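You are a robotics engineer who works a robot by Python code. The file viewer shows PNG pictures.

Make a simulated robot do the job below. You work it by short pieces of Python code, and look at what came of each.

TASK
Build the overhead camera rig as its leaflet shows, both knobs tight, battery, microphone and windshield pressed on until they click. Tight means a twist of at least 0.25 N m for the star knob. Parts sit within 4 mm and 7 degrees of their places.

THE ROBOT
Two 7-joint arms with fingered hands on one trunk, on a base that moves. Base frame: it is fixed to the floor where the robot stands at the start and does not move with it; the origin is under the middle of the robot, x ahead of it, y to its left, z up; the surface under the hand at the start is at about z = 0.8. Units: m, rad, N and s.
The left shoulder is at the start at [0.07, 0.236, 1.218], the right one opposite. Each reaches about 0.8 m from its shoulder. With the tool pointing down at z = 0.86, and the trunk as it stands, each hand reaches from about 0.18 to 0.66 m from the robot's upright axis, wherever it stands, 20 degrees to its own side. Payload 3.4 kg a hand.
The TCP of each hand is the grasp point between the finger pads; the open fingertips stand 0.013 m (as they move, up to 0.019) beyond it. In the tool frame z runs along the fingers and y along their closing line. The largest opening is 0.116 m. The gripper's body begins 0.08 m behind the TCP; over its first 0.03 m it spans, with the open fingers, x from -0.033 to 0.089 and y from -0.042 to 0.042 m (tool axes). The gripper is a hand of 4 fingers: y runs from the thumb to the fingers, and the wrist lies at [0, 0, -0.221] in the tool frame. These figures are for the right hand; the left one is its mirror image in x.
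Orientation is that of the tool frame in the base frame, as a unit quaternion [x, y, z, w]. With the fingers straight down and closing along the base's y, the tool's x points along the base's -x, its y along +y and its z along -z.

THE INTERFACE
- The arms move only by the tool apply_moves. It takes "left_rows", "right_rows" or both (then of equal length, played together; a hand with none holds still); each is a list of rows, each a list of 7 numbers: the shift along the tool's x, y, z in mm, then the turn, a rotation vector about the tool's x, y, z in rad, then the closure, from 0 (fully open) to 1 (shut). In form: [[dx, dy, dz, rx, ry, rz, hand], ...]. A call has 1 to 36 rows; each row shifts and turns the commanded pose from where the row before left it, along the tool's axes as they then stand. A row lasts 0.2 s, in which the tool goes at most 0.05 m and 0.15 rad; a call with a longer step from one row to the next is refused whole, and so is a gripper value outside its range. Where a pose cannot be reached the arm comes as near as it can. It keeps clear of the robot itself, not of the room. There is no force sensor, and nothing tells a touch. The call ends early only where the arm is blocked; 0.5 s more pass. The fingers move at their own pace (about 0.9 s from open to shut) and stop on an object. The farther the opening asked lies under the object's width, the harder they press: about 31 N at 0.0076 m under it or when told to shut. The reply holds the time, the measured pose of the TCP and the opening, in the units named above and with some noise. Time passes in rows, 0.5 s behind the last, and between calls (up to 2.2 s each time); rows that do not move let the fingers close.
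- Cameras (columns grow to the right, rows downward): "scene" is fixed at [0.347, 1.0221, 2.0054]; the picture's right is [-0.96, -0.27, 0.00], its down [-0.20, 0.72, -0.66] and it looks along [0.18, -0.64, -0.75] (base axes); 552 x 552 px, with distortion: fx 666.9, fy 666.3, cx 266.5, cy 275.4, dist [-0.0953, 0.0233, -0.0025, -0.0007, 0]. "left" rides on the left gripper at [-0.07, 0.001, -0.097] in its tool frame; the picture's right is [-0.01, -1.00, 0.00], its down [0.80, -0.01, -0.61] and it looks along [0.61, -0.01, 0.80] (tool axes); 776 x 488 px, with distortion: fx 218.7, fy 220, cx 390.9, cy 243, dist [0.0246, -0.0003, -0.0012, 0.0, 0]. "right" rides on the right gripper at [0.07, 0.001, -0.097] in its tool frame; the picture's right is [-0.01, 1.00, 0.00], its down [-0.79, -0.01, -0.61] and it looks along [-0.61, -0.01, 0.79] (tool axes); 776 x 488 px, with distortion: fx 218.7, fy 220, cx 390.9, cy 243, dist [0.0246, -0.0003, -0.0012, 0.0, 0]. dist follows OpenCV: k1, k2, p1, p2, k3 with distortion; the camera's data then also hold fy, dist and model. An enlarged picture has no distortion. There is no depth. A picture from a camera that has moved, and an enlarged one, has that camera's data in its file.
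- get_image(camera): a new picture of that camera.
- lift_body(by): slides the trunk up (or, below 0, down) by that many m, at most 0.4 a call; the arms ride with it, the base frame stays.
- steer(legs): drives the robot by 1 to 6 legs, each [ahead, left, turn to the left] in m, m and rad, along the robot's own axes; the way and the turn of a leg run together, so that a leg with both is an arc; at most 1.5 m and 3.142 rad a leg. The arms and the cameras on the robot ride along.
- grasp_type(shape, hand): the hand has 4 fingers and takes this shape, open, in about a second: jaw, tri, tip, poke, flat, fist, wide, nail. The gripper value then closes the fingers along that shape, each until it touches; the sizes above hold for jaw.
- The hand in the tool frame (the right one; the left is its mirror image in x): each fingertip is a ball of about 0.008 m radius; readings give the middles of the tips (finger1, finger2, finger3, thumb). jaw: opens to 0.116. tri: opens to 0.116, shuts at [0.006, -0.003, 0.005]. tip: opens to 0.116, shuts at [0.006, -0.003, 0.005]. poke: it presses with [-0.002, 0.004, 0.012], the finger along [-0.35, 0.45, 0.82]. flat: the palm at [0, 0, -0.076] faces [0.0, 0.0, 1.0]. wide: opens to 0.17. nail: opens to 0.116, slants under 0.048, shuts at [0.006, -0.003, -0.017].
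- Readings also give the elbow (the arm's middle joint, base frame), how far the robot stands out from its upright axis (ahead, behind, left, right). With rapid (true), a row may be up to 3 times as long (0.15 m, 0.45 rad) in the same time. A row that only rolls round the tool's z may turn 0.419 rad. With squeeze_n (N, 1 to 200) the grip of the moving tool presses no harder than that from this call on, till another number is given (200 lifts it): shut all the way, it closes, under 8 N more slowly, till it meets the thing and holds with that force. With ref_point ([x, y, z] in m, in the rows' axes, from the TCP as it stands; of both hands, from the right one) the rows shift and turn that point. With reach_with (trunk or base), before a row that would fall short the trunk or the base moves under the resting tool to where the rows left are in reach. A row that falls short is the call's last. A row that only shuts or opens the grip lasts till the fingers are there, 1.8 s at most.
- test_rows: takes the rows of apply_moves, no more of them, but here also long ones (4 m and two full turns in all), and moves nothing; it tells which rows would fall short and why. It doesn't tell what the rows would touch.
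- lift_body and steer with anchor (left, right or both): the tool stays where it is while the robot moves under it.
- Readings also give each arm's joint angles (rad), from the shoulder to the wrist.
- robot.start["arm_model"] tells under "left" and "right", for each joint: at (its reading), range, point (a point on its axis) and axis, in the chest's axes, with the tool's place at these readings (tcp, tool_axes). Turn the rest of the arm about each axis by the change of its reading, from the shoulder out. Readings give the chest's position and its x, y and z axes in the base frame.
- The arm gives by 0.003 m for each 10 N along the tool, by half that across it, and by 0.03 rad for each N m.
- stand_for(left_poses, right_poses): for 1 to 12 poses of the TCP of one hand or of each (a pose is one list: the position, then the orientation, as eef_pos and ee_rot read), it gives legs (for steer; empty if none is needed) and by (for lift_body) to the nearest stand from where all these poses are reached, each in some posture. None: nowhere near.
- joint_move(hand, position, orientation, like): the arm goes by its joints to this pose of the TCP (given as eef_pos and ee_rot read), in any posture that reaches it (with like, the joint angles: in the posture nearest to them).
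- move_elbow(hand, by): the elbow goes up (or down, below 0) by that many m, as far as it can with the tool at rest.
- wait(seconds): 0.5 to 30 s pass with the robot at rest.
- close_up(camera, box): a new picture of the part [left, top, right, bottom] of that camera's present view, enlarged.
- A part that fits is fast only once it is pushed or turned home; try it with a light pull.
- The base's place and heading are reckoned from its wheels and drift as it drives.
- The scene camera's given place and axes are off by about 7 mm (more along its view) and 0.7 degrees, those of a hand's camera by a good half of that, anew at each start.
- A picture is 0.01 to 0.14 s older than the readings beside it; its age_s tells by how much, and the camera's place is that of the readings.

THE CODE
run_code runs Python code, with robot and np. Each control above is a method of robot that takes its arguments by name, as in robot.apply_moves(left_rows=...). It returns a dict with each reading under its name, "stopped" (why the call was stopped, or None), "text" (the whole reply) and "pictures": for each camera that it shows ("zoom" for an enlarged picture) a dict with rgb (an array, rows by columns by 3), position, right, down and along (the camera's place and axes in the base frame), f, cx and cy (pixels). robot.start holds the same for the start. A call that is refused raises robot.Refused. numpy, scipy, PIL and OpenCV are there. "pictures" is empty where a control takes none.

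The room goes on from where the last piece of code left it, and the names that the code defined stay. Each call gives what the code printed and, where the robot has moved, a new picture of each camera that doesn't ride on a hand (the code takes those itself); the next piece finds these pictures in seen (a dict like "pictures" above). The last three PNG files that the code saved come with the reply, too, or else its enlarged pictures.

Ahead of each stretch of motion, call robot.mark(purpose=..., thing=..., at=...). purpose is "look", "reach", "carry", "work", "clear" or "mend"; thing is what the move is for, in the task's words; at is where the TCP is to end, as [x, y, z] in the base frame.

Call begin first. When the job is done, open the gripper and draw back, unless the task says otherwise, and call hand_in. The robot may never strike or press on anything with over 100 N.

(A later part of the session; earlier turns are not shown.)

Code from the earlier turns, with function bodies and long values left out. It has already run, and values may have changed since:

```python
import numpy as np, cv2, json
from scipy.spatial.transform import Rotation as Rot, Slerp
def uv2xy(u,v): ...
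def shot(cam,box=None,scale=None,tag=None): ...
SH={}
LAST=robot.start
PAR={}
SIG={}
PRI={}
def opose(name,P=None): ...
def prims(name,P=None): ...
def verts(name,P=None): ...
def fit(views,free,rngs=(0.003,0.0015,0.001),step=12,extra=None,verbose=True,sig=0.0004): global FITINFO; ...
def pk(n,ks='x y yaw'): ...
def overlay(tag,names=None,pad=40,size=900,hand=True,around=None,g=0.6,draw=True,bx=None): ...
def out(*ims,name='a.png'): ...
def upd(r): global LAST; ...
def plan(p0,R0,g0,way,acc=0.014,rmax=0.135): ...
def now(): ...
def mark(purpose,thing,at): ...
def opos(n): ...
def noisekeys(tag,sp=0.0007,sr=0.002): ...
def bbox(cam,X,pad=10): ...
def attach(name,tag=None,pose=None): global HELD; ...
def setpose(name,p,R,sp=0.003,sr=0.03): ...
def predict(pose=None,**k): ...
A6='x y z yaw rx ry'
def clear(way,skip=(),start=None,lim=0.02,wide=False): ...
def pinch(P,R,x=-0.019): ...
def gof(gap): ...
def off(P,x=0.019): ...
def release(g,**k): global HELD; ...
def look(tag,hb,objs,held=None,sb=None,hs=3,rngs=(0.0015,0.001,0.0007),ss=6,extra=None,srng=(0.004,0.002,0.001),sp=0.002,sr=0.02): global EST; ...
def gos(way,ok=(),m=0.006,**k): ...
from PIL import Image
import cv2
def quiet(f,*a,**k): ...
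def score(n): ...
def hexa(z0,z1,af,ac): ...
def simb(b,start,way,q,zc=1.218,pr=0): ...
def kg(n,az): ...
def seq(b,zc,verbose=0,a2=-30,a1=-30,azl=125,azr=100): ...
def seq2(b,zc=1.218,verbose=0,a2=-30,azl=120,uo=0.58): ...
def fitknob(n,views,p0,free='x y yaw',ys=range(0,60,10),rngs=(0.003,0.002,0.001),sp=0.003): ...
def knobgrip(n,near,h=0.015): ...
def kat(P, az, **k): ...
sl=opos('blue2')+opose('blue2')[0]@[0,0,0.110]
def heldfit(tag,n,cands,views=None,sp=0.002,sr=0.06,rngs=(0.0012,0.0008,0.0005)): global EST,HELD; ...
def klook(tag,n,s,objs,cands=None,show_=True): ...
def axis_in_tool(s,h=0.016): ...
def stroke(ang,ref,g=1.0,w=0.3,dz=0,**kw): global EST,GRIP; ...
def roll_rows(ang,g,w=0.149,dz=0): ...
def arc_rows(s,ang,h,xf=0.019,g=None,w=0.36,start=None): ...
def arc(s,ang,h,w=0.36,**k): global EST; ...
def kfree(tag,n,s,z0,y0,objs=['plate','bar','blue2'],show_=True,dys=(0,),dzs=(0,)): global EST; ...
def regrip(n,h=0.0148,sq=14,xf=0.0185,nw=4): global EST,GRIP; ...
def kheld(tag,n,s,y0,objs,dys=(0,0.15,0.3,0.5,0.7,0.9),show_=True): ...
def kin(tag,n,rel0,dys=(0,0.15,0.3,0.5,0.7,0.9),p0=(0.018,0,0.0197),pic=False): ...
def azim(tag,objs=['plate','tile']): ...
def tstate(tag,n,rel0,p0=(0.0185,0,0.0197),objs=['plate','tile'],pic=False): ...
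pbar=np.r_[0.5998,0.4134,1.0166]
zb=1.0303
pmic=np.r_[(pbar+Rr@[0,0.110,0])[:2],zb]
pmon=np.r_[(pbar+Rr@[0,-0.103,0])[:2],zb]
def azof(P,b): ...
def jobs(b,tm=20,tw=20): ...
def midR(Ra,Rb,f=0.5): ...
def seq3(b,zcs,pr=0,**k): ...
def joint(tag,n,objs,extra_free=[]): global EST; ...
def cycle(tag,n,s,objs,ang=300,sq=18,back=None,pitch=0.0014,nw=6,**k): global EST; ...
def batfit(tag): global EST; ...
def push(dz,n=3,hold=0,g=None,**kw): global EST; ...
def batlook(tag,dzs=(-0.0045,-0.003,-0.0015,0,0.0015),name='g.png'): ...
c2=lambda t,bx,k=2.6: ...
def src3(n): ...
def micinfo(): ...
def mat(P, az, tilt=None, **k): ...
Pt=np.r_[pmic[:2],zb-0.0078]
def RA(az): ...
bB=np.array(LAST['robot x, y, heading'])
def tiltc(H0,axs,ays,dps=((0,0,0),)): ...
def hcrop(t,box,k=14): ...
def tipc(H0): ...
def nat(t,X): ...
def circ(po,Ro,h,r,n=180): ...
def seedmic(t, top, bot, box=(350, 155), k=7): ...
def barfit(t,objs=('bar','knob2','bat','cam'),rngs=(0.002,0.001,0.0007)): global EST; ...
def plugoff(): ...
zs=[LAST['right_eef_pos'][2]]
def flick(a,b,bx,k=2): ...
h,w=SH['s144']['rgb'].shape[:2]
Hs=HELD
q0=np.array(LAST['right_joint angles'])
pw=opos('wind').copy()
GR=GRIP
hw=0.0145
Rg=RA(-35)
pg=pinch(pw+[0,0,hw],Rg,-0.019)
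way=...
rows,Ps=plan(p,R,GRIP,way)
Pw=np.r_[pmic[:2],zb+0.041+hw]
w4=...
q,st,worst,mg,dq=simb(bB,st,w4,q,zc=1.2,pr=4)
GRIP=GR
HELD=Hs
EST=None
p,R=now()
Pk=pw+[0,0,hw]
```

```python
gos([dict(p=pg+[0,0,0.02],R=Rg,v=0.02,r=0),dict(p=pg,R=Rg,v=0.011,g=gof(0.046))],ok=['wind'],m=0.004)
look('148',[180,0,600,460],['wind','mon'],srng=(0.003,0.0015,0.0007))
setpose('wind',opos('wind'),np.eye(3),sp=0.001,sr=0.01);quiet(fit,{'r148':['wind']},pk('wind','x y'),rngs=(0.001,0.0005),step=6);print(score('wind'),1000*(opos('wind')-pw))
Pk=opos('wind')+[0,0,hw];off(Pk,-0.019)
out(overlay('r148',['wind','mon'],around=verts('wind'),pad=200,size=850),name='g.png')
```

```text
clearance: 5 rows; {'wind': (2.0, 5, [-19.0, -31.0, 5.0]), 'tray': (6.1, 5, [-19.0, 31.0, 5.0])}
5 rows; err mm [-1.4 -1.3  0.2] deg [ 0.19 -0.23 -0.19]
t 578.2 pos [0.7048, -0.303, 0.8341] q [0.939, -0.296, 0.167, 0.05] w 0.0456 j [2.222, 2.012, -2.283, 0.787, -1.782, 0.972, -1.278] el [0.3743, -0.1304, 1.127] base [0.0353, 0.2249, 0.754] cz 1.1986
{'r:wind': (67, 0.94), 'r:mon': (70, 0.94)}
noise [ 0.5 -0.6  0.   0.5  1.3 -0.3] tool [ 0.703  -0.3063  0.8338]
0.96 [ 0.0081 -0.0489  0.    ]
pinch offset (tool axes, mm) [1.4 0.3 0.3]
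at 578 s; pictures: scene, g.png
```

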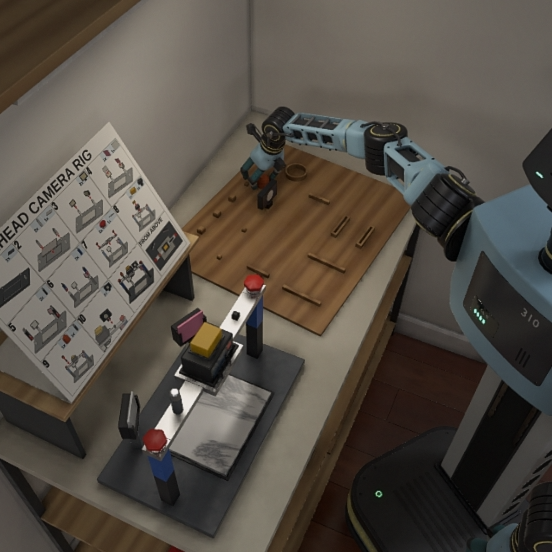

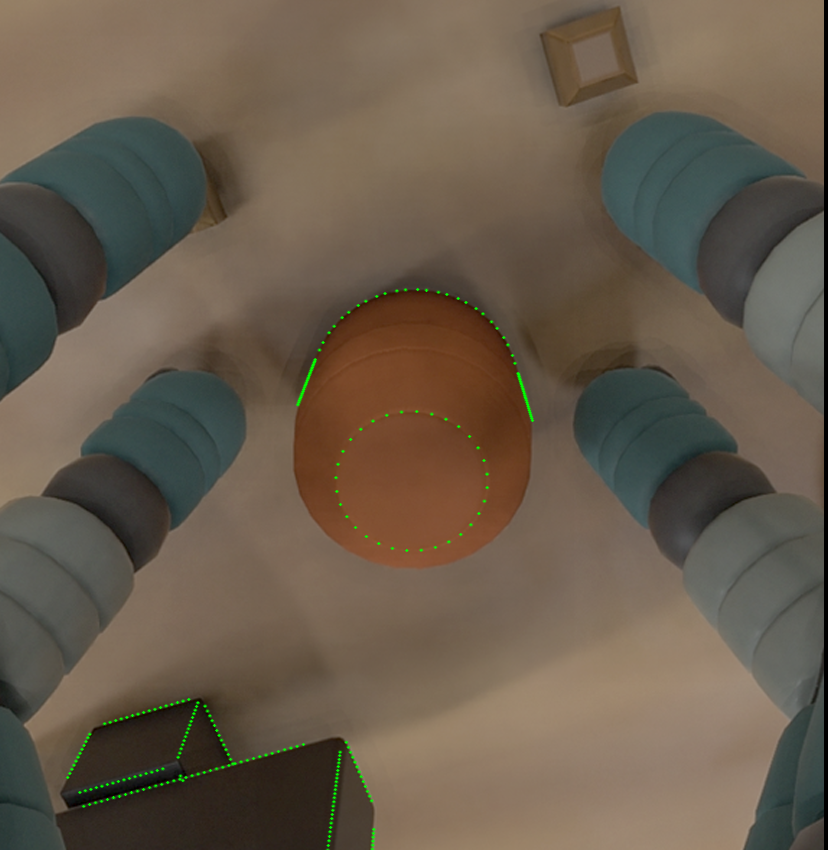

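```python
p,R=EST;d=R.T@(Pk-p)-[-0.019,0,0.005];print(np.round(d*1000,1))
rows=[[float(1000*d[0]),float(1000*d[1]),float(1000*d[2]),0,0,0,float(gof(0.041))]]+[[0,0,0,0,0,0,1.0]]*5
r=upd(robot.apply_moves(right_rows=rows,squeeze_n=200));GRIP=1.0;EST=None;print('w',r['right_gripper_width'],r['right_fingertips'])
look('149',[180,0,600,460],['mon'],srng=(0.003,0.0015,0.0007))
attach('wind','r149')
heldfit('149','wind',[((dx,dy,0),(0,0,0)) for dx in (-0.001,0,0.001) for dy in (-0.001,0,0.001)],sr=0.02,rngs=(0.001,0.0006,0.0004))
def windinfo():
    H=HELD;ax=H[2][:,2];pin=H[1]+ax*hw
    print('axis point at pinch height (tool mm)',np.round(1000*pin,1),'tilt in tool',np.round(np.degrees([np.arctan2(ax[0],-ax[2]),np.arctan2(ax[1],-ax[2])]),1))
windinfo()
out(overlay('r149',['wind','mon'],around=verts('wind'),pad=200,size=850),name='g.png')
```

```text
[1.4 0.3 0.3]
w 0.007 [[0.0187, 0.0047, 0.0034], [-0.0189, 0.0203, 0.0045], [-0.0188, -0.0193, 0.0048], [0.017, -0.003, 0.003]]
{'r:mon': (56, 0.95)}
noise [ 1.2 -0.5 -0.7  0.4  0.5 -0.1] tool [ 0.705  -0.3072  0.8348]
in hand: p [-24.9   0.8  19.1] rot [-168.4  -16.4  -36.9]
0.99 [-23.8   0.4  18.4] [-168.3  -16.3  -36.8] axis [19.5 -0.1]
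0.98 [-24.    0.4  18.7] [-168.6  -15.9  -37. ] axis [19.1 -0.2]
0.98 [-23.9   0.4  18.6] [-168.5  -16.   -36.8] axis [19.2 -0.1]
0.97 [-23.9   0.4  18.5] [-168.5  -16.   -36.8] axis [19.2 -0.1]
axis point at pinch height (tool mm) [-18.9   0.4   4.7] tilt in tool [20.  -0.1]
at 585 s; pictures: scene, g.png
```

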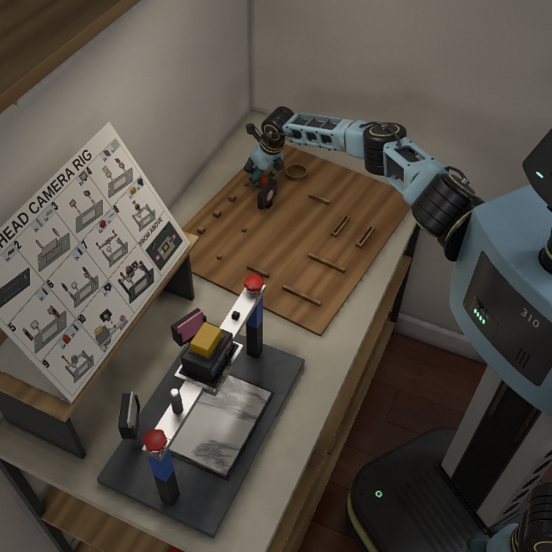

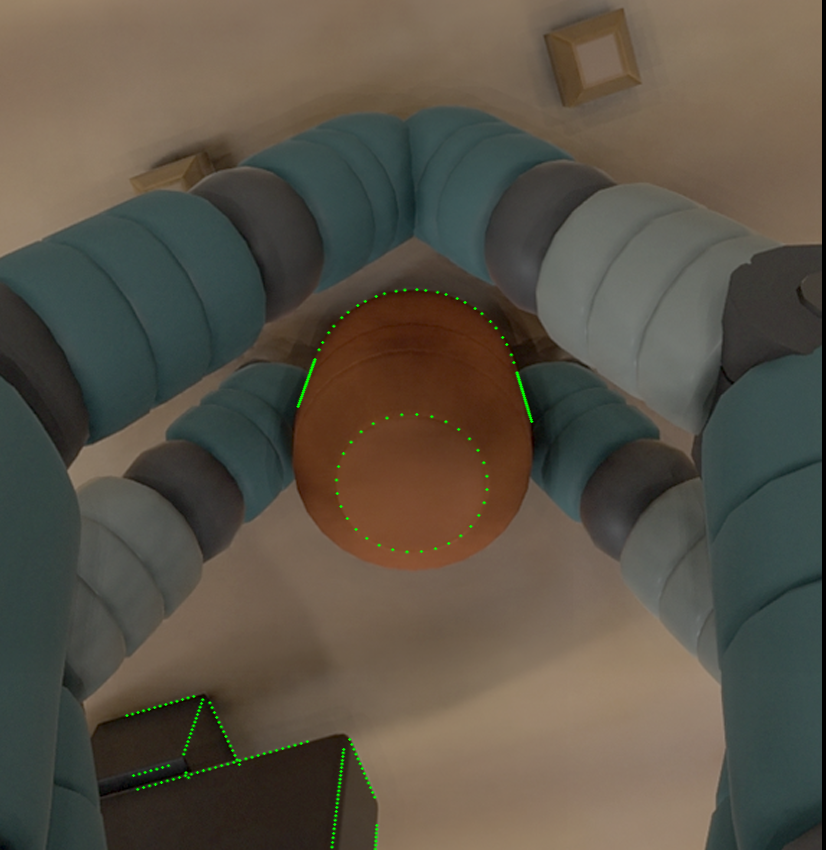

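```python
p,R=EST
Pw0=np.r_[pmic[:2],zb+0.041]
mark('carry','windshield',mat(Pw0,-3)['p'])
gos([dict(p=p+[0,0,0.022],R=R,v=0.011,r=0.002),dict(p=p+[-0.002,0.012,0.095],R=R)],ok=['held-tray','tray'],m=0.006);predict()
shot('right',[180,0,600,460],3,'r150');noisekeys('r150')
heldfit('150','wind',[((dx,0,dz),(0,0,0)) for dx in (-0.001,0,0.001) for dz in (0,0.002)],sr=0.03,rngs=(0.001,0.0006,0.0004));windinfo();print(LAST['right_fingertips'])
out(hcrop('r149',[340,190,440,320],6),hcrop('r150',[340,190,440,320],6),overlay('r150',['wind'],pad=60,size=600),name='g.png')
```

```text
clearance: 6 rows; {'tray': (10.1, 1, [-19.0, 8.0, 5.0]), 'held-tray': (4.4, 1, '')}
6 rows; err mm [-0.3 -2.4  0.8] deg [ 0.1  -0.06 -0.04]
t 587.9 pos [0.7048, -0.292, 0.9306] q [0.939, -0.296, 0.167, 0.049] w 0.007 j [1.957, 2.073, -1.841, 1.049, -1.89, 1.213, -1.178] el [0.352, -0.1506, 1.1568] base [0.0353, 0.2249, 0.754] cz 1.2024
0.99 [-23.9   0.4  18.4] [-168.3  -16.3  -36.8] axis [19.6 -0.2]
0.98 [-23.9   0.4  18.4] [-168.3  -16.3  -36.9] axis [19.5 -0.1]
0.98 [-24.    0.4  18.5] [-168.3  -16.3  -36.9] axis [19.5 -0.2]
0.98 [-23.9   0.4  18.3] [-168.3  -16.4  -36.8] axis [19.6 -0.2]
axis point at pinch height (tool mm) [-19.    0.3   4.8] tilt in tool [20.  -0.2]
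[[0.0187, 0.0047, 0.0034], [-0.0189, 0.0203, 0.0045], [-0.0188, -0.0193, 0.0048], [0.017, -0.003, 0.003]]
at 589 s; pictures: scene, g.png
```

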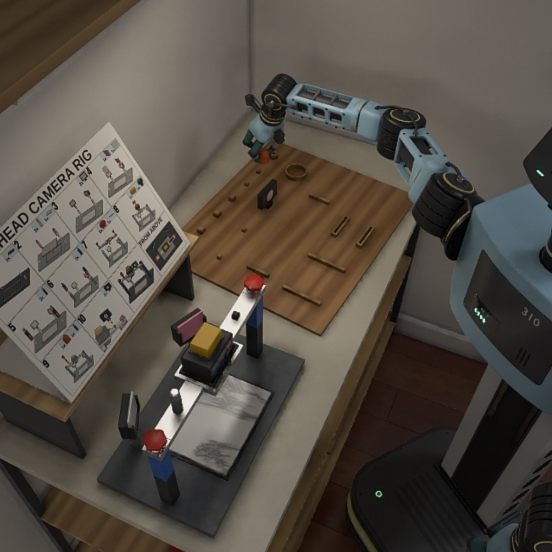

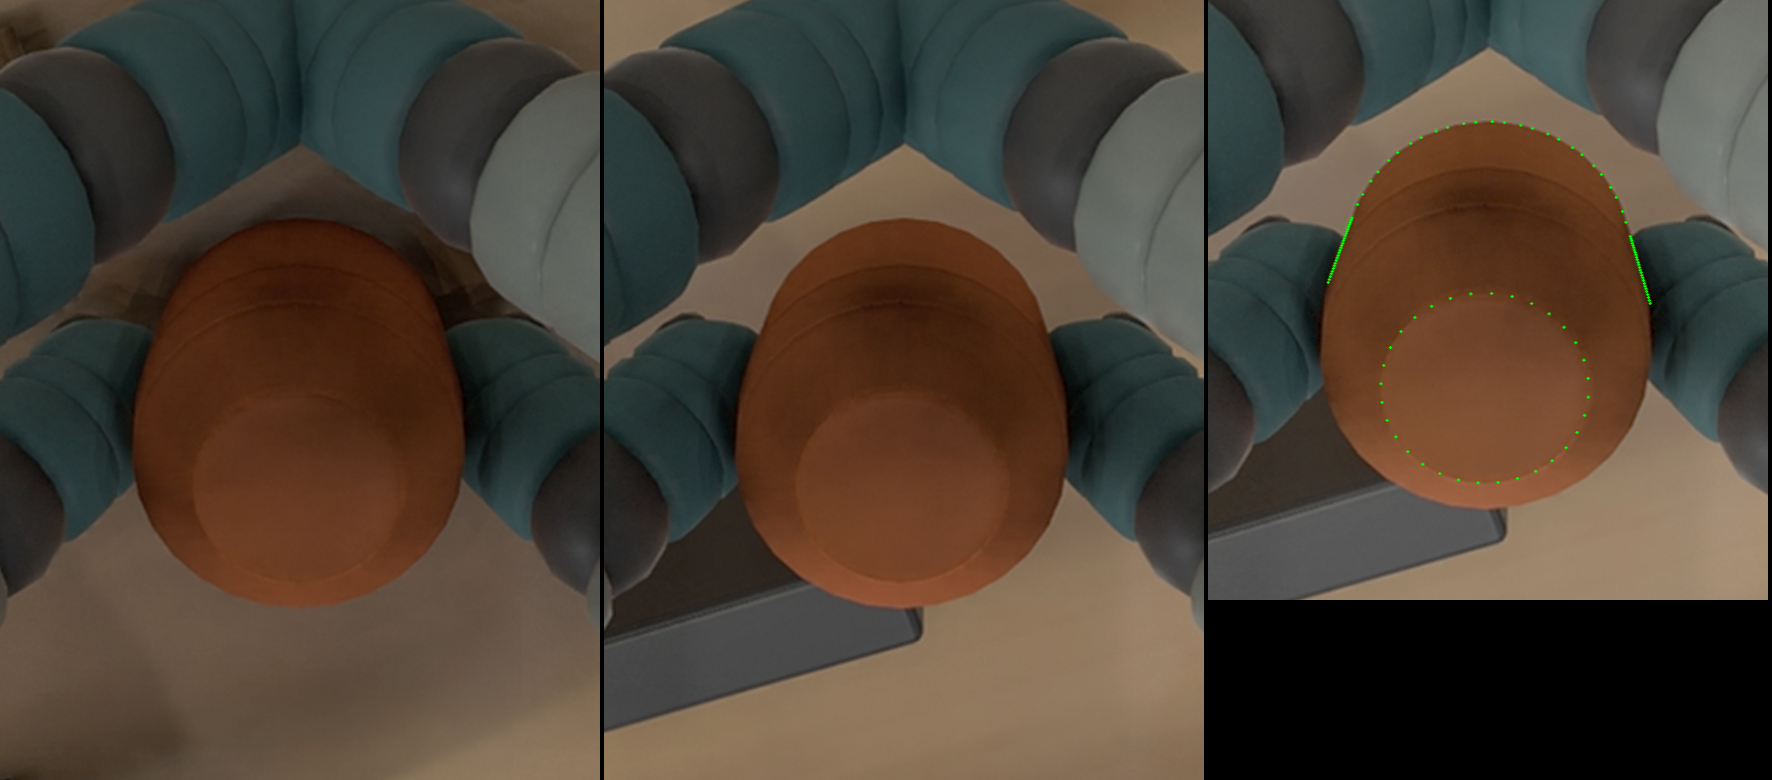

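```python
p,R=now()
hv=mat(Pw0+[0,0,0.030],-3)
way=[dict(p=np.r_[uv2xy(0.615,0.12)[:2],1.085],R=RA(-18),r=0.12),mat(np.r_[uv2xy(0.52,0.38)[:2],1.135],-9,r=0.08),mat(np.r_[uv2xy(0.517,0.595)[:2],1.135],-3,r=0.025),hv]
b=clear(way,lim=0.05)
gos(way,m=0.012);predict()
barfit('151',objs=('bar','knob2','bat','cam'),rngs=(0.003,0.0015,0.001,0.0007))
heldfit('151','wind',[((dx,0,dz),(0,0,0)) for dx in (-0.001,0,0.001) for dz in (0,0.002)],sr=0.03,rngs=(0.001,0.0006,0.0004));windinfo();print(LAST['right_fingertips'])
def windoff(): print('wind bottom vs mic axis/shoulder mm',np.round(1000*(opos('wind')-Pw0),1),'axis deg',np.round(np.degrees(opose('wind')[0][:2,2]),1))
windoff()
out(overlay('r151',['wind','mic','bar','knob2','cam','bat'],around=verts('wind'),pad=300,size=850),overlay('s151',['wind','mic','bar','cam','knob2'],pad=120,size=850),name='g.png')
```

```text
clearance: 25 rows; {'held-mon': (41.3, 1, ''), 'held-bat': (33.0, 22, ''), 'bat': (39.1, 21, [-19.0, -8.0, 5.0]), 'held-mic': (16.9, 25, ''), 'mic': (20.8, 25, [-19.0, 8.0, 5.0])}
clearance: 25 rows; {'held-mic': (16.9, 25, '')}
drift fix [-0.2  0.8 -1.2]
25 rows; err mm [-0.1 -0.5 -0.5] deg [-0.04 -0.05  0.09]
t 597.4 pos [0.6341, 0.5259, 1.1263] q [0.984, -0.023, 0.174, 0.003] w 0.007 j [1.859, 0.304, -1.632, 0.927, -1.714, 1.695, -0.188] el [0.4722, 0.2402, 1.2739] base [0.0353, 0.2249, 0.754] cz 1.2001
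{'bar': (233, 0.88), 'knob2': (20, 1.0), 'bat': (59, 0.88), 'cam': (111, 0.77)} [ 0.7  2.7 -1.4  1.6 -0.7 -0.1]
0.982 [-23.8   0.2  18.7] [-168.6  -16.7  -37.1] axis [19.7 -0.7]
0.982 [-23.8   0.2  18.7] [-168.6  -16.7  -37.1] axis [19.7 -0.7]
0.982 [-23.8   0.2  18.7] [-168.6  -16.7  -37.1] axis [19.7 -0.7]
0.974 [-23.8   0.2  18.7] [-168.5  -16.3  -37.2] axis [19.5 -0.4]
axis point at pinch height (tool mm) [-18.8   0.    5.1] tilt in tool [20.1 -0.8]
[[0.0187, 0.0047, 0.0034], [-0.0189, 0.0203, 0.0045], [-0.0188, -0.0193, 0.0048], [0.017, -0.003, 0.003]]
wind bottom vs mic axis/shoulder mm [ 1.4  0.5 29.9] axis deg [0.3 0.6]
at 600 s; pictures: scene, g.png
```

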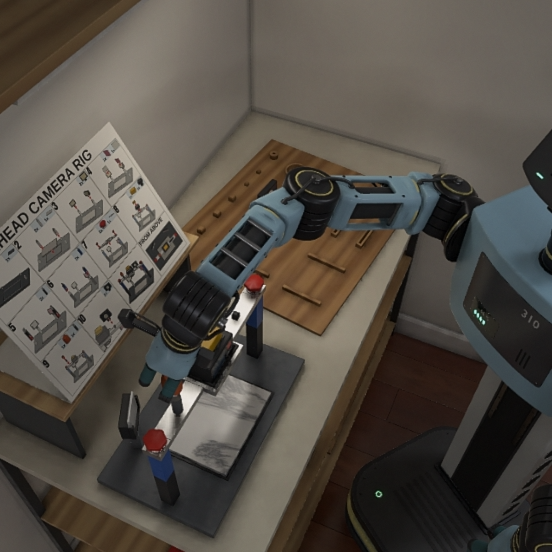

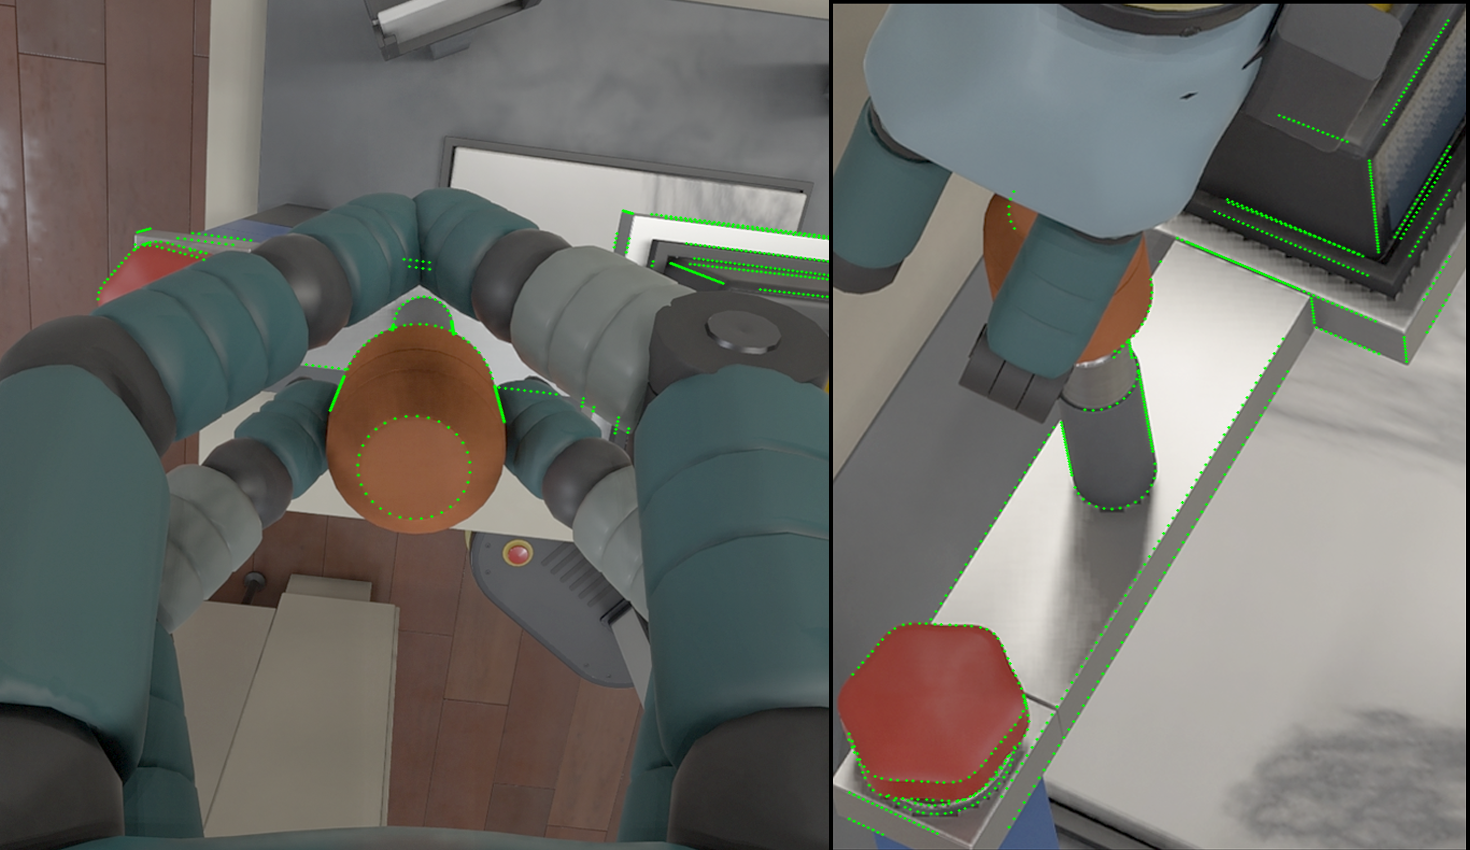

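```python
R=EST[1];pa=Pw0+[0,0,0.021]-R@HELD[1]
z0=LAST['right_eef_pos'][2]
gos([dict(p=pa,R=R,v=0.0045,r=0.001),dict(p=pa-[0,0,0.017],v=0.0035)],ok=['held-mic','mic'],m=0.003);predict()
print('went',z0-LAST['right_eef_pos'][2],'of 25.9',LAST['right_fingertips'])
barfit('152',objs=('bar','knob2','bat','cam','mic'),rngs=(0.002,0.001,0.0007))
heldfit('152','wind',[((dx,0,dz),(0,0,0)) for dx in (-0.001,0,0.001) for dz in (0,-0.002)],sr=0.03,rngs=(0.001,0.0006,0.0004));windinfo();windoff()
out(overlay('r152',['wind','mic','bar','knob2','cam','bat'],around=verts('wind'),pad=300,size=850),overlay('s152',['wind','mic','bar','cam','knob2'],pad=120,size=850),name='g.png')
```

```text
clearance: 7 rows; {'mic': (-5.0, 7, [-19.0, 8.0, 5.0]), 'held-mic': (6.3, 7, '')}
7 rows; err mm [-0.4 -0.1 -0.9] deg [-0.15 -0.16  0.05]
t 603.5 pos [0.6336, 0.5262, 1.1001] q [0.984, -0.023, 0.174, 0.004] w 0.007 j [1.819, 0.335, -1.646, 0.993, -1.728, 1.658, -0.145] el [0.4849, 0.2339, 1.2629] base [0.0353, 0.2249, 0.754] cz 1.2001
went 0.0262 of 25.9 [[0.0187, 0.0047, 0.0034], [-0.0189, 0.0203, 0.0045], [-0.0188, -0.0193, 0.0048], [0.017, -0.003, 0.003]]
{'bar': (205, 0.85), 'knob2': (22, 1.0), 'bat': (105, 0.84), 'cam': (138, 0.83), 'mic': (13, 1.0)} [ 1.1  2.2 -0.7  0.6 -0.7  0.2]
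0.974 [-23.6   0.2  18.4] [-168.5  -16.8  -37.2] axis [19.8 -0.7]
0.974 [-23.6   0.2  18.4] [-168.5  -16.8  -37.2] axis [19.8 -0.7]
0.974 [-23.6   0.2  18.3] [-168.5  -16.8  -37.2] axis [19.8 -0.7]
0.965 [-23.6   0.2  18.4] [-168.4  -16.5  -37.2] axis [19.6 -0.4]
axis point at pinch height (tool mm) [-18.6   0.1   4.8] tilt in tool [20.2 -0.7]
wind bottom vs mic axis/shoulder mm [-0.2  0.2  3.4] axis deg [0.4 0.5]
at 606 s; pictures: scene, g.png
```

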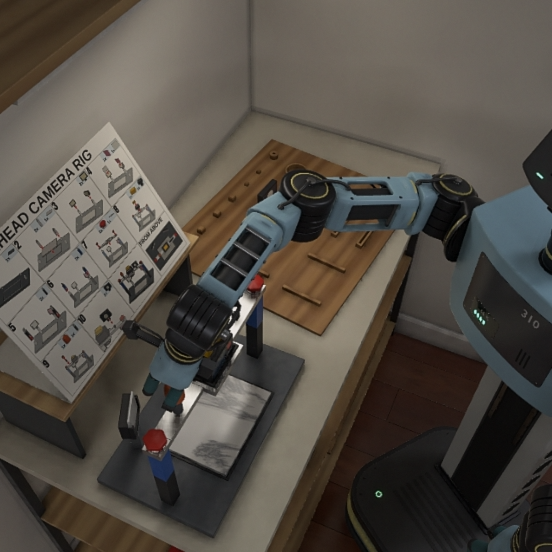

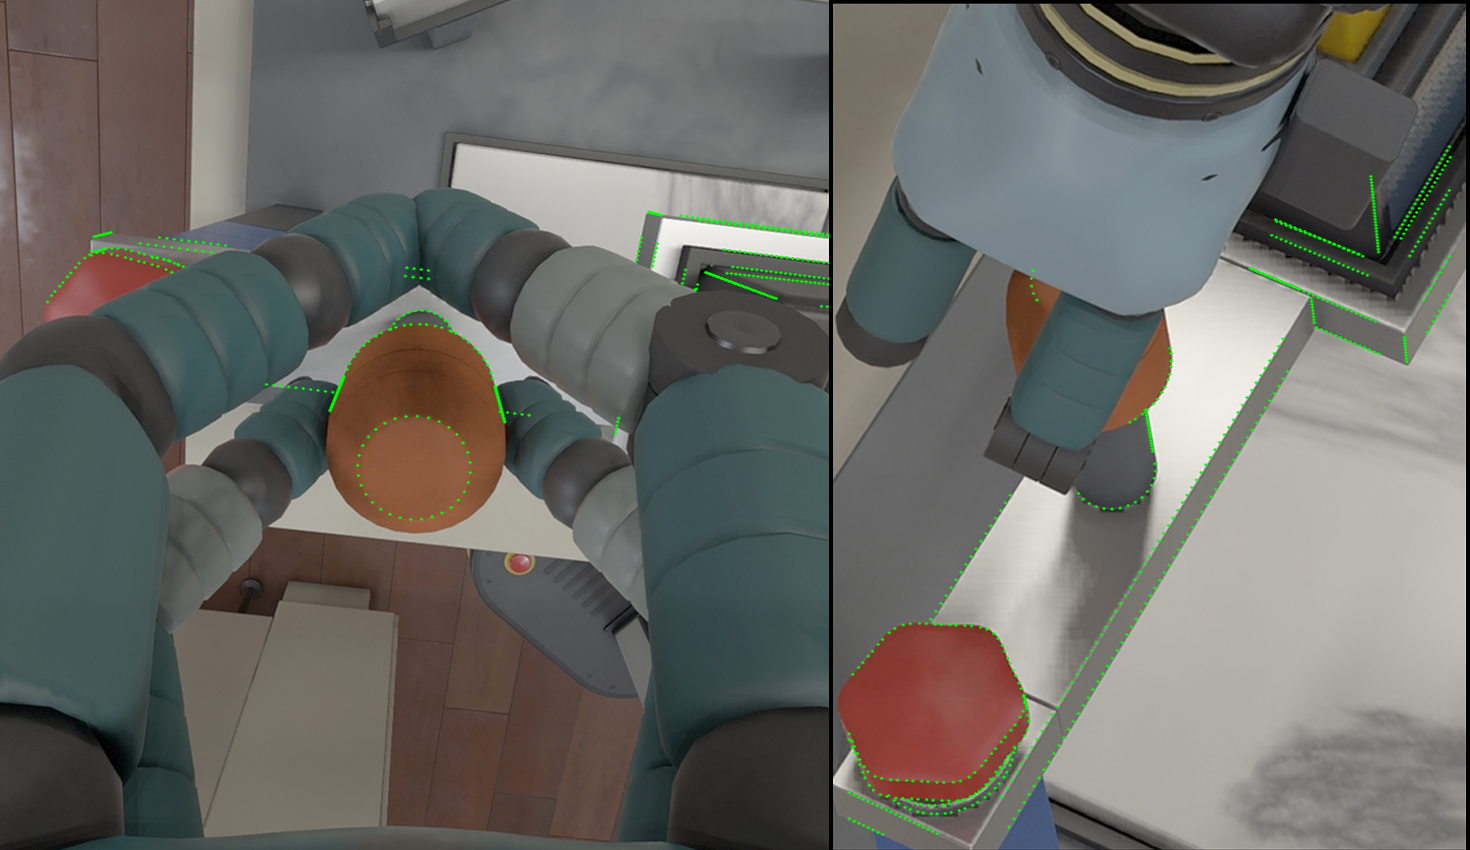

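```python
mark('work','windshield',now()[0]-[0,0,0.0034])
R0=Rot.from_quat(LAST['right_ee_rot']);zs=[LAST['right_eef_pos'][2]]
def flex(): zs.append(LAST['right_eef_pos'][2]);print(LAST['right_eef_pos'],'flex deg',np.round(np.degrees((Rot.from_quat(LAST['right_ee_rot'])*R0.inv()).as_rotvec()),2),'cz',LAST['chest position'][2])
push(0.006,3);flex()
push(0.006,3);flex()
barfit('153',objs=('bar','knob2','bat','cam','mic'),rngs=(0.002,0.001,0.0007))
heldfit('153','wind',[((dx,0,dz),(0,0,0)) for dx in (-0.001,0,0.001) for dz in (0,-0.002)],sr=0.03,rngs=(0.001,0.0006,0.0004));windinfo();windoff()
out(overlay('r153',['wind','mic','bar','knob2','cam','bat'],around=verts('wind'),pad=300,size=850),overlay('s153',['wind','mic','bar','cam','knob2'],pad=120,size=850),name='g.png')
```

```text
asked 6.0 went down 3.4 t None [[0.0187, 0.0047, 0.0034], [-0.0189, 0.0203, 0.0045], [-0.0188, -0.0193, 0.0048], [0.017, -0.003, 0.003]]
[0.6317, 0.5256, 1.0967] flex deg [ 0.11 -0.    0.02] cz 1.2002
asked 6.0 went down 1.1 t None [[0.0187, 0.0047, 0.0034], [-0.0192, 0.0189, 0.0038], [-0.0188, -0.0193, 0.0048], [0.017, -0.003, 0.003]]
[0.6338, 0.5252, 1.0956] flex deg [0.34 0.12 0.06] cz 1.2016
{'bar': (194, 0.24), 'knob2': (24, 0.79), 'bat': (111, 0.6), 'cam': (149, 0.86), 'mic': (13, 0.23)} [ 1.3 -0.4  1.1  0.4 -0.2  0.1]
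0.991 [-22.8   0.1  17.1] [-168.8  -16.4  -37.1] axis [19.3 -0.7]
0.991 [-22.9   0.2  17. ] [-168.8  -16.5  -37.2] axis [19.4 -0.8]
0.991 [-22.8   0.1  17. ] [-168.8  -16.4  -37.2] axis [19.4 -0.8]
0.991 [-22.8   0.2  17. ] [-168.8  -16.5  -37.2] axis [19.4 -0.8]
axis point at pinch height (tool mm) [-18.   -0.    3.4] tilt in tool [19.7 -0.8]
wind bottom vs mic axis/shoulder mm [-1.5  0.6  0.3] axis deg [-0.2  0.3]
at 610 s; pictures: scene, g.png
```

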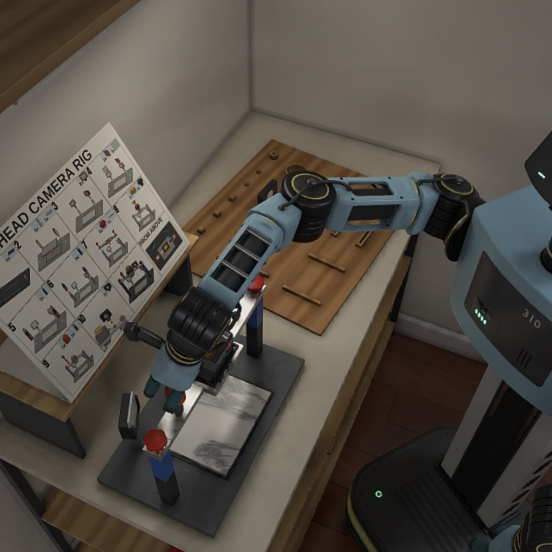

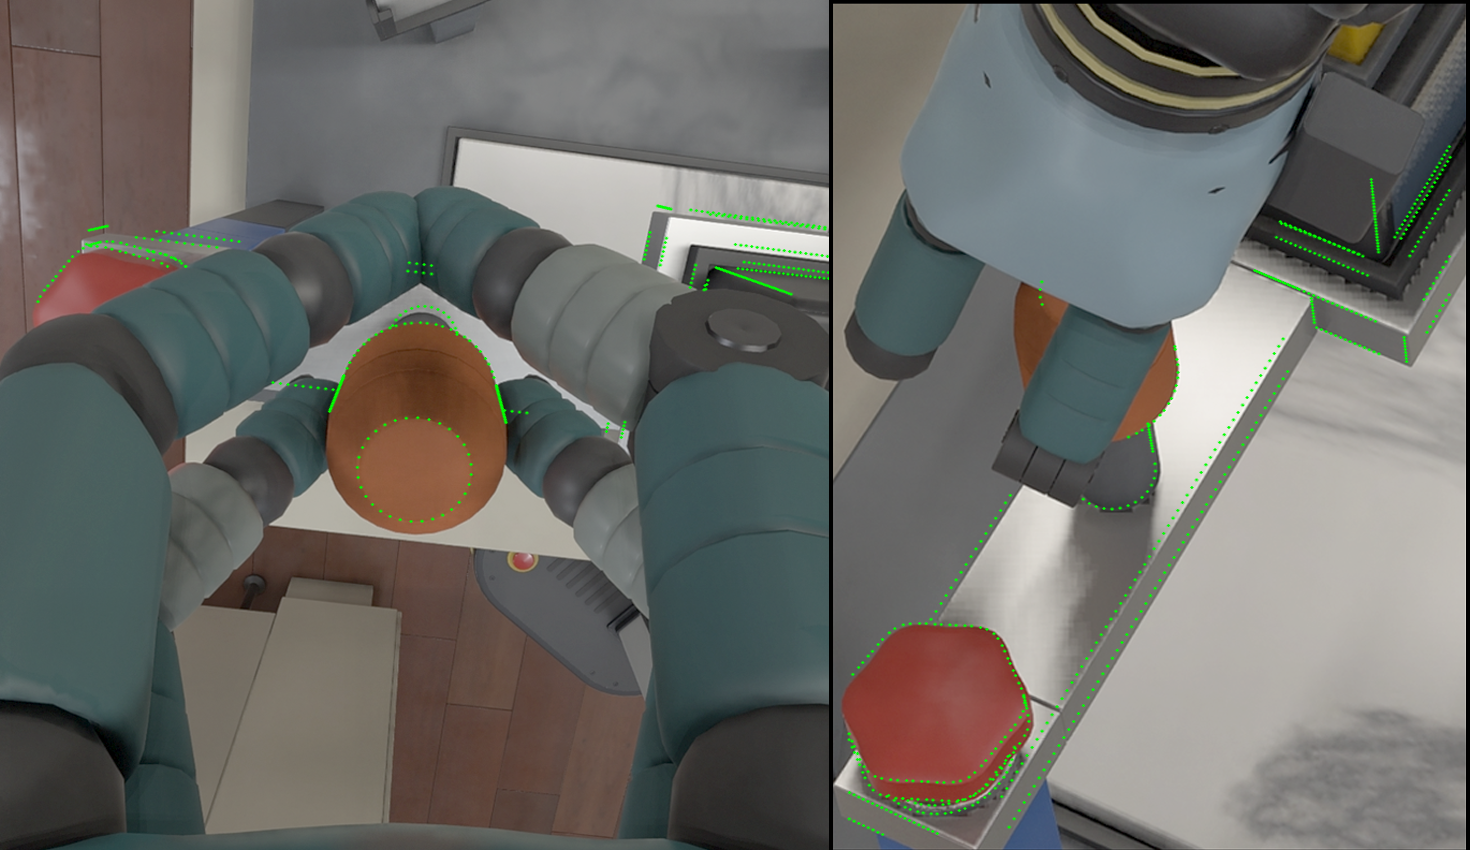

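```python
push(-0.013,4);flex()
shot('right',[130,0,650,460],3,'r154');shot('scene',bbox('scene',np.array([pmic+[0,0,0.11],pmic+[0,0,-0.02],sl,pbar]),14),6,'s154')
h,w=SH['s154']['rgb'].shape[:2]
out(flick('s152','s154',[0,0,w,h],1.2),flick('r153','r154',[200,450,1300,1050],0.9),name='g.png')
```

```text
asked -13.0 went down -6.1 t None [[0.0187, 0.0047, 0.0034], [-0.0181, 0.0205, 0.0037], [-0.0188, -0.0193, 0.0048], [0.017, -0.003, 0.003]]
[0.6328, 0.526, 1.1017] flex deg [0.11 0.02 0.02] cz 1.1987
at 615 s; pictures: scene, g.png
```

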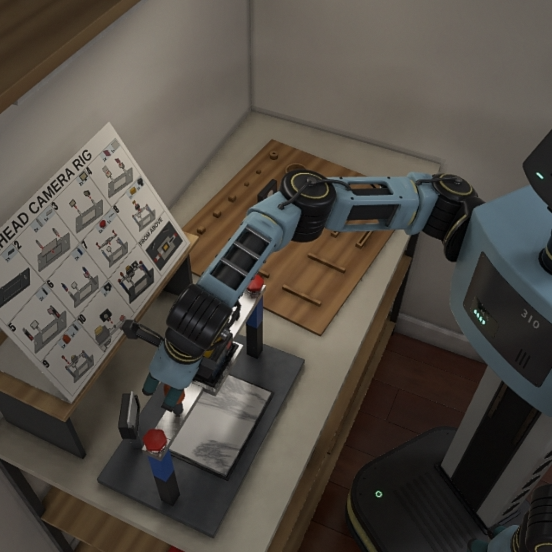

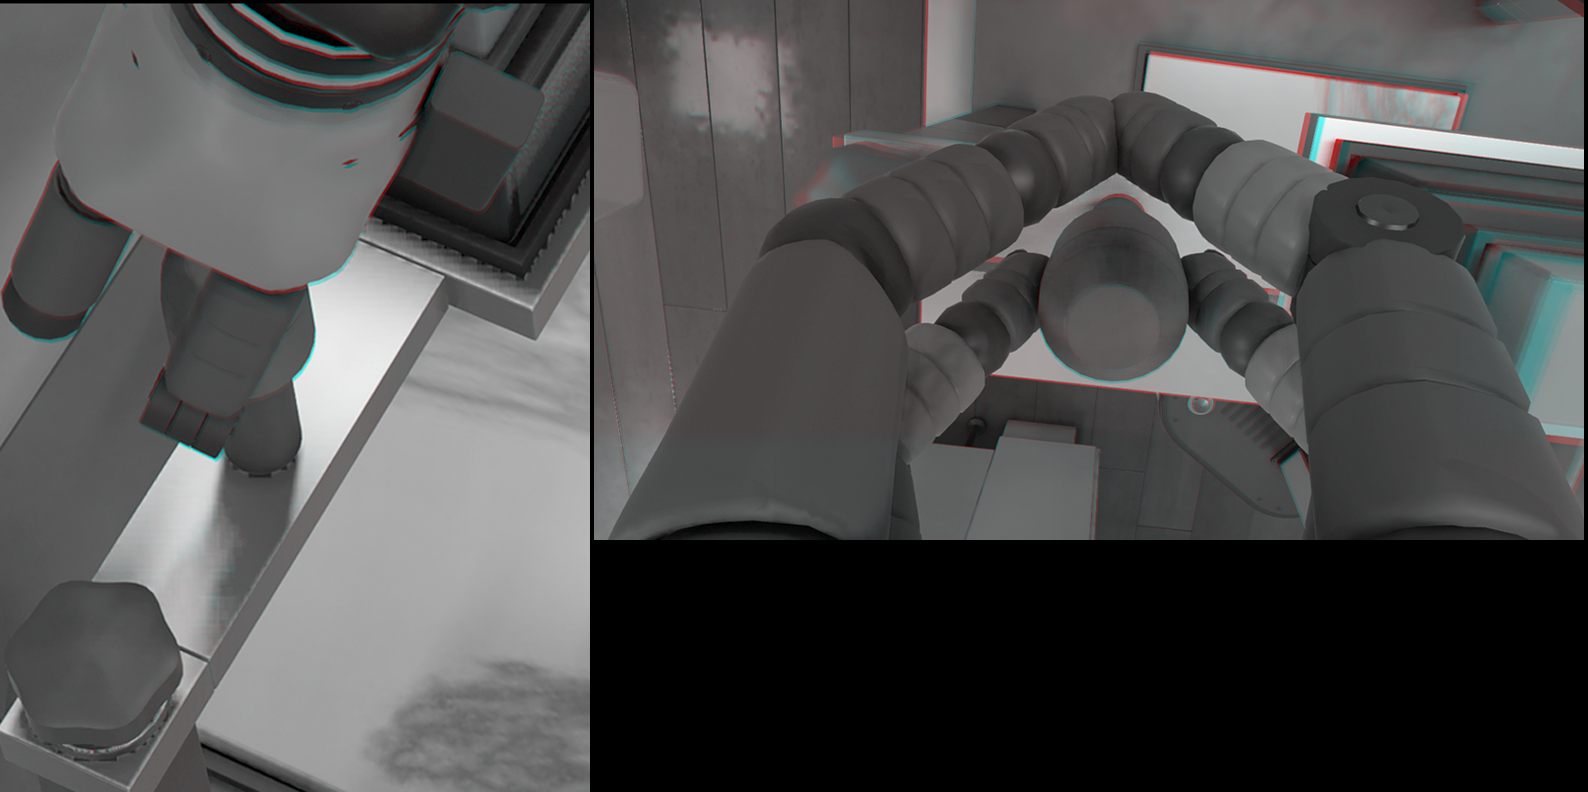

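```python
L=np.array(Image.open('leaf.png').convert('RGB'))
a=cv2.resize(L[1050:1150,1135:1285],None,fx=7,fy=7,interpolation=cv2.INTER_CUBIC)
b=cv2.resize(L[1010:1110,490:570],None,fx=7,fy=7,interpolation=cv2.INTER_CUBIC)
out(a,b,name='g.png')
barfit('155',objs=('bar','knob2','bat','cam','mic'),rngs=(0.002,0.001,0.0007))
heldfit('155','wind',[((dx,0,dz),(0,0,0)) for dx in (-0.001,0,0.001) for dz in (0,-0.002)],sr=0.03,rngs=(0.001,0.0006,0.0004));windinfo();windoff()
```

```text
{'bar': (210, 0.86), 'knob2': (22, 0.95), 'bat': (101, 0.96), 'cam': (135, 0.68), 'mic': (13, 1.0)} [ 1.6  2.   1.5 -0.2  0.5 -0.2]
0.973 [-23.7   0.2  18.5] [-168.8  -16.6  -37.2] axis [19.5 -0.9]
0.964 [-23.7   0.2  18.4] [-168.8  -16.6  -37.2] axis [19.5 -0.8]
0.964 [-23.7   0.2  18.4] [-168.8  -16.4  -37.2] axis [19.4 -0.7]
0.946 [-23.7   0.2  18.5] [-168.8  -16.5  -37.3] axis [19.5 -0.8]
axis point at pinch height (tool mm) [-18.8  -0.    4.9] tilt in tool [19.9 -0.9]
wind bottom vs mic axis/shoulder mm [0.  0.2 4.7] axis deg [0.1 0.8]
at 619 s; pictures: g.png
```

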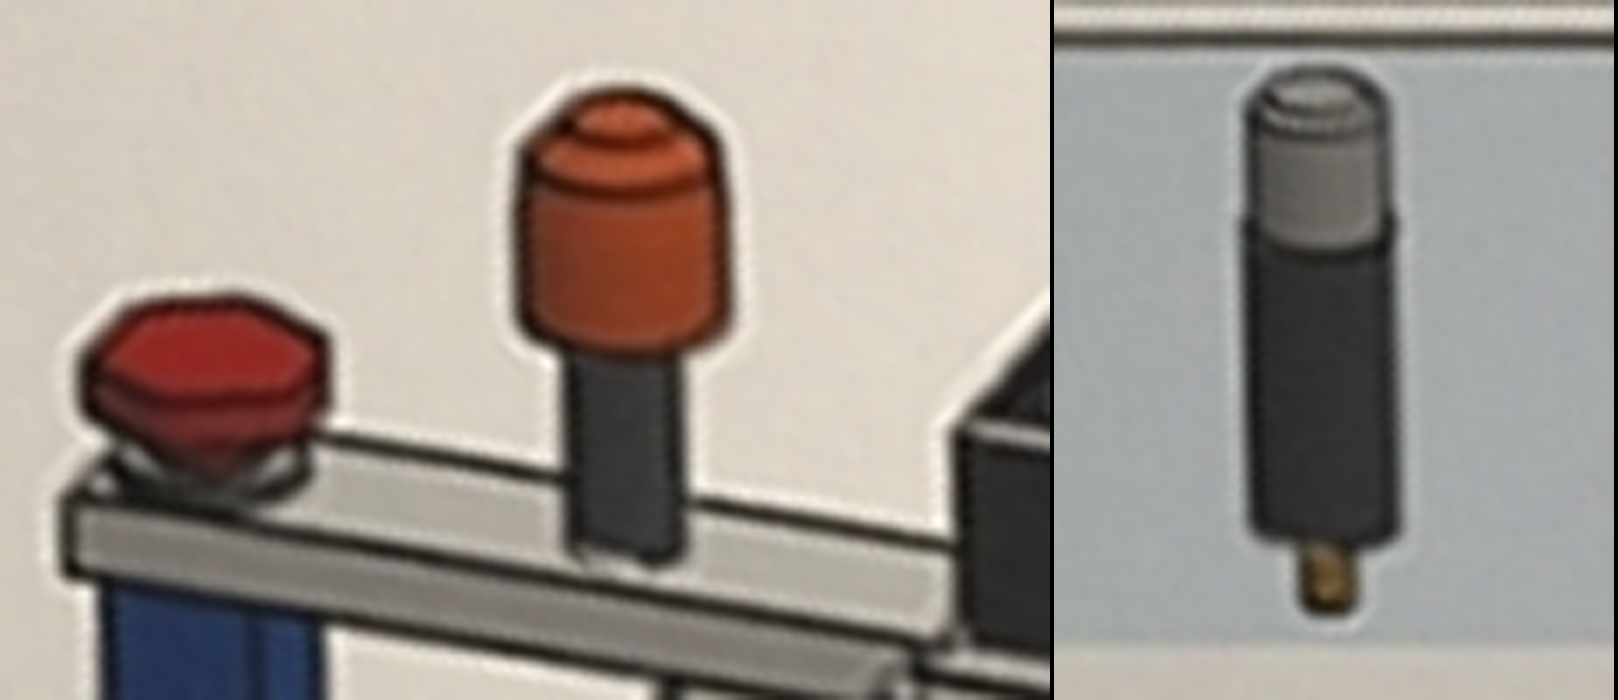

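```python
mark('mend','windshield',now()[0]-[0,0,0.0047])
R=EST[1];dn=R.T@[0,0,-1.0]
def vrows(steps): return [[float(x) for x in np.r_[dn*s,0,0,0,1.0]] for s in steps]
r=upd(robot.apply_moves(right_rows=vrows([-6,-6,-6,0,4,4,4,4,3.5])));EST=None;flex()
barfit('156',objs=('bar','knob2','bat','cam','mic'),rngs=(0.002,0.001,0.0007))
heldfit('156','wind',[((dx,0,dz),(0,0,0)) for dx in (-0.001,0,0.001) for dz in (0,-0.002)],sr=0.03,rngs=(0.001,0.0006,0.0004));windinfo();windoff()
out(flick('s152','s156',[0,0,w,h],1.2),overlay('s156',['wind','mic','bar','cam','knob2'],pad=120,size=850),name='g.png')
```

```text
[0.6329, 0.5257, 1.0988] flex deg [0.11 0.02 0.02] cz 1.1988
{'bar': (206, 0.87), 'knob2': (22, 1.0), 'bat': (104, 0.86), 'cam': (137, 0.74), 'mic': (13, 1.0)} [ 1.   3.4  0.5  0.4 -0.7 -0.3]
0.991 [-23.6   0.2  18.1] [-168.6  -16.9  -37.3] axis [19.9 -0.9]
0.991 [-23.6   0.2  18.1] [-168.6  -16.9  -37.3] axis [19.9 -0.9]
0.991 [-23.5   0.2  18.1] [-168.6  -16.9  -37.3] axis [19.9 -0.8]
0.982 [-23.5   0.2  18.1] [-168.6  -16.7  -37.3] axis [19.7 -0.7]
axis point at pinch height (tool mm) [-18.5  -0.    4.5] tilt in tool [20.3 -0.9]
wind bottom vs mic axis/shoulder mm [-0.1 -0.4  2.9] axis deg [0.4 0.7]
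at 623 s; pictures: scene, g.png
```

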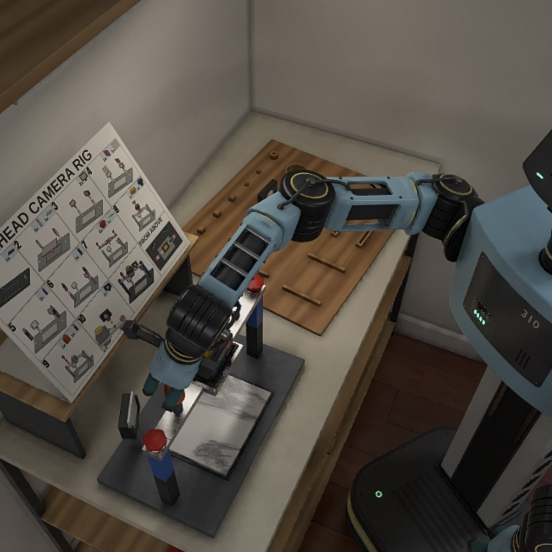

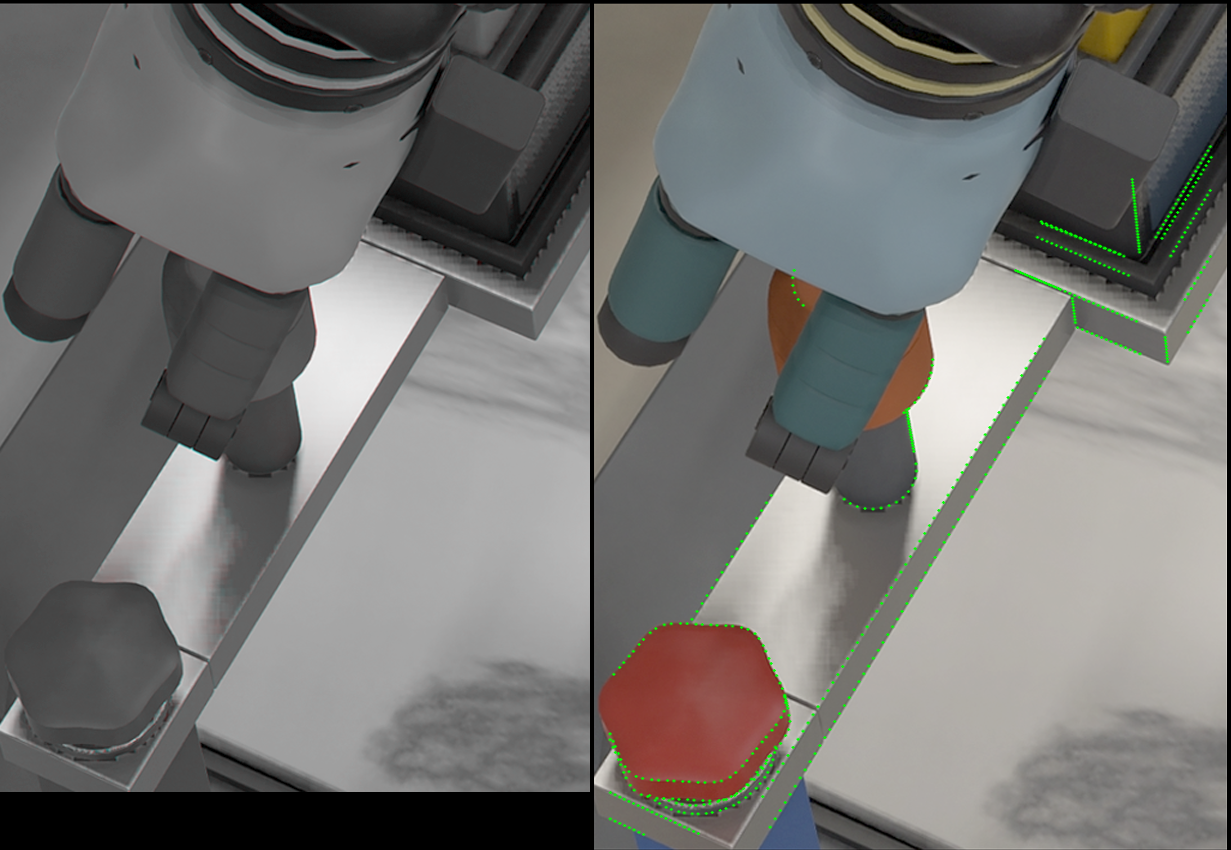

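```python
def windz(t,z0s=(0.0,0.002,0.004)):
    keep={k:(PAR[k],PRI[k],SIG[k]) for n in ('mic','wind') for k in pk(n,A6)}
    best=None
    for dx in (0,-0.0012):
        setpose('mic',Pt+[dx,0,0],np.eye(3),sp=0.002,sr=0.01);setpose('wind',Pw0+[dx,0,0.002],np.eye(3),sp=0.003,sr=0.01)
        quiet(fit,{'s'+t:['mic']},pk('mic','x y'),rngs=(0.001,0.0006,0.0004),step=4);s=score('mic')
        if best is None or s>best[0]: best=(s,opos('mic').copy())
    pm_=best[1];setpose('mic',pm_,np.eye(3));o=[]
    for z0 in z0s:
        setpose('wind',np.r_[pm_[:2]+(pm_[:2]-Pt[:2])*0.2,Pw0[2]+z0],np.eye(3),sp=0.003,sr=0.01);SIG['wind.x']=SIG['wind.y']=0.0002
        quiet(fit,{'s'+t:['wind']},pk('wind','x y z'),rngs=(0.001,0.0006,0.0004),step=4);o.append((round(score('wind'),2),np.round(1000*(opos('wind')-np.r_[pm_[:2],Pw0[2]]),1).tolist()))
    print(t,'mic shift',np.round(1000*(pm_-Pt),1),round(best[0],2),o)
    for k,(a,b,c) in keep.items(): PAR[k],PRI[k],SIG[k]=a,b,c
for t in ('152','153','154','156'): windz(t)
bx=[150,230,300,420]
out(*[c2('s'+t,bx,3) for t in ('152','153','154','156')],name='g.png')
```

```text
152 mic shift [-0.3 -0.1  0. ] 0.94 [(0.74, [0.1, 0.1, 0.1]), (0.97, [0.1, 0.1, 2.9]), (0.97, [0.2, 0.1, 2.9])]
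153 mic shift [-1.2 -0.1  0. ] 0.91 [(0.97, [-0.1, 0.1, -0.8]), (0.97, [-0.1, 0.1, -0.7]), (0.97, [-0.1, 0.1, -0.7])]
154 mic shift [-0.2 -0.2  0. ] 0.94 [(0.55, [0.2, 0.1, -0.8]), (0.94, [0.3, 0.1, 4.0]), (0.94, [0.2, 0.1, 4.3])]
156 mic shift [-0.2 -0.2  0. ] 0.97 [(0.72, [0.0, 0.0, -0.5]), (0.97, [0.1, 0.0, 2.9]), (0.97, [0.1, 0.0, 3.0])]
at 623 s; pictures: g.png
```

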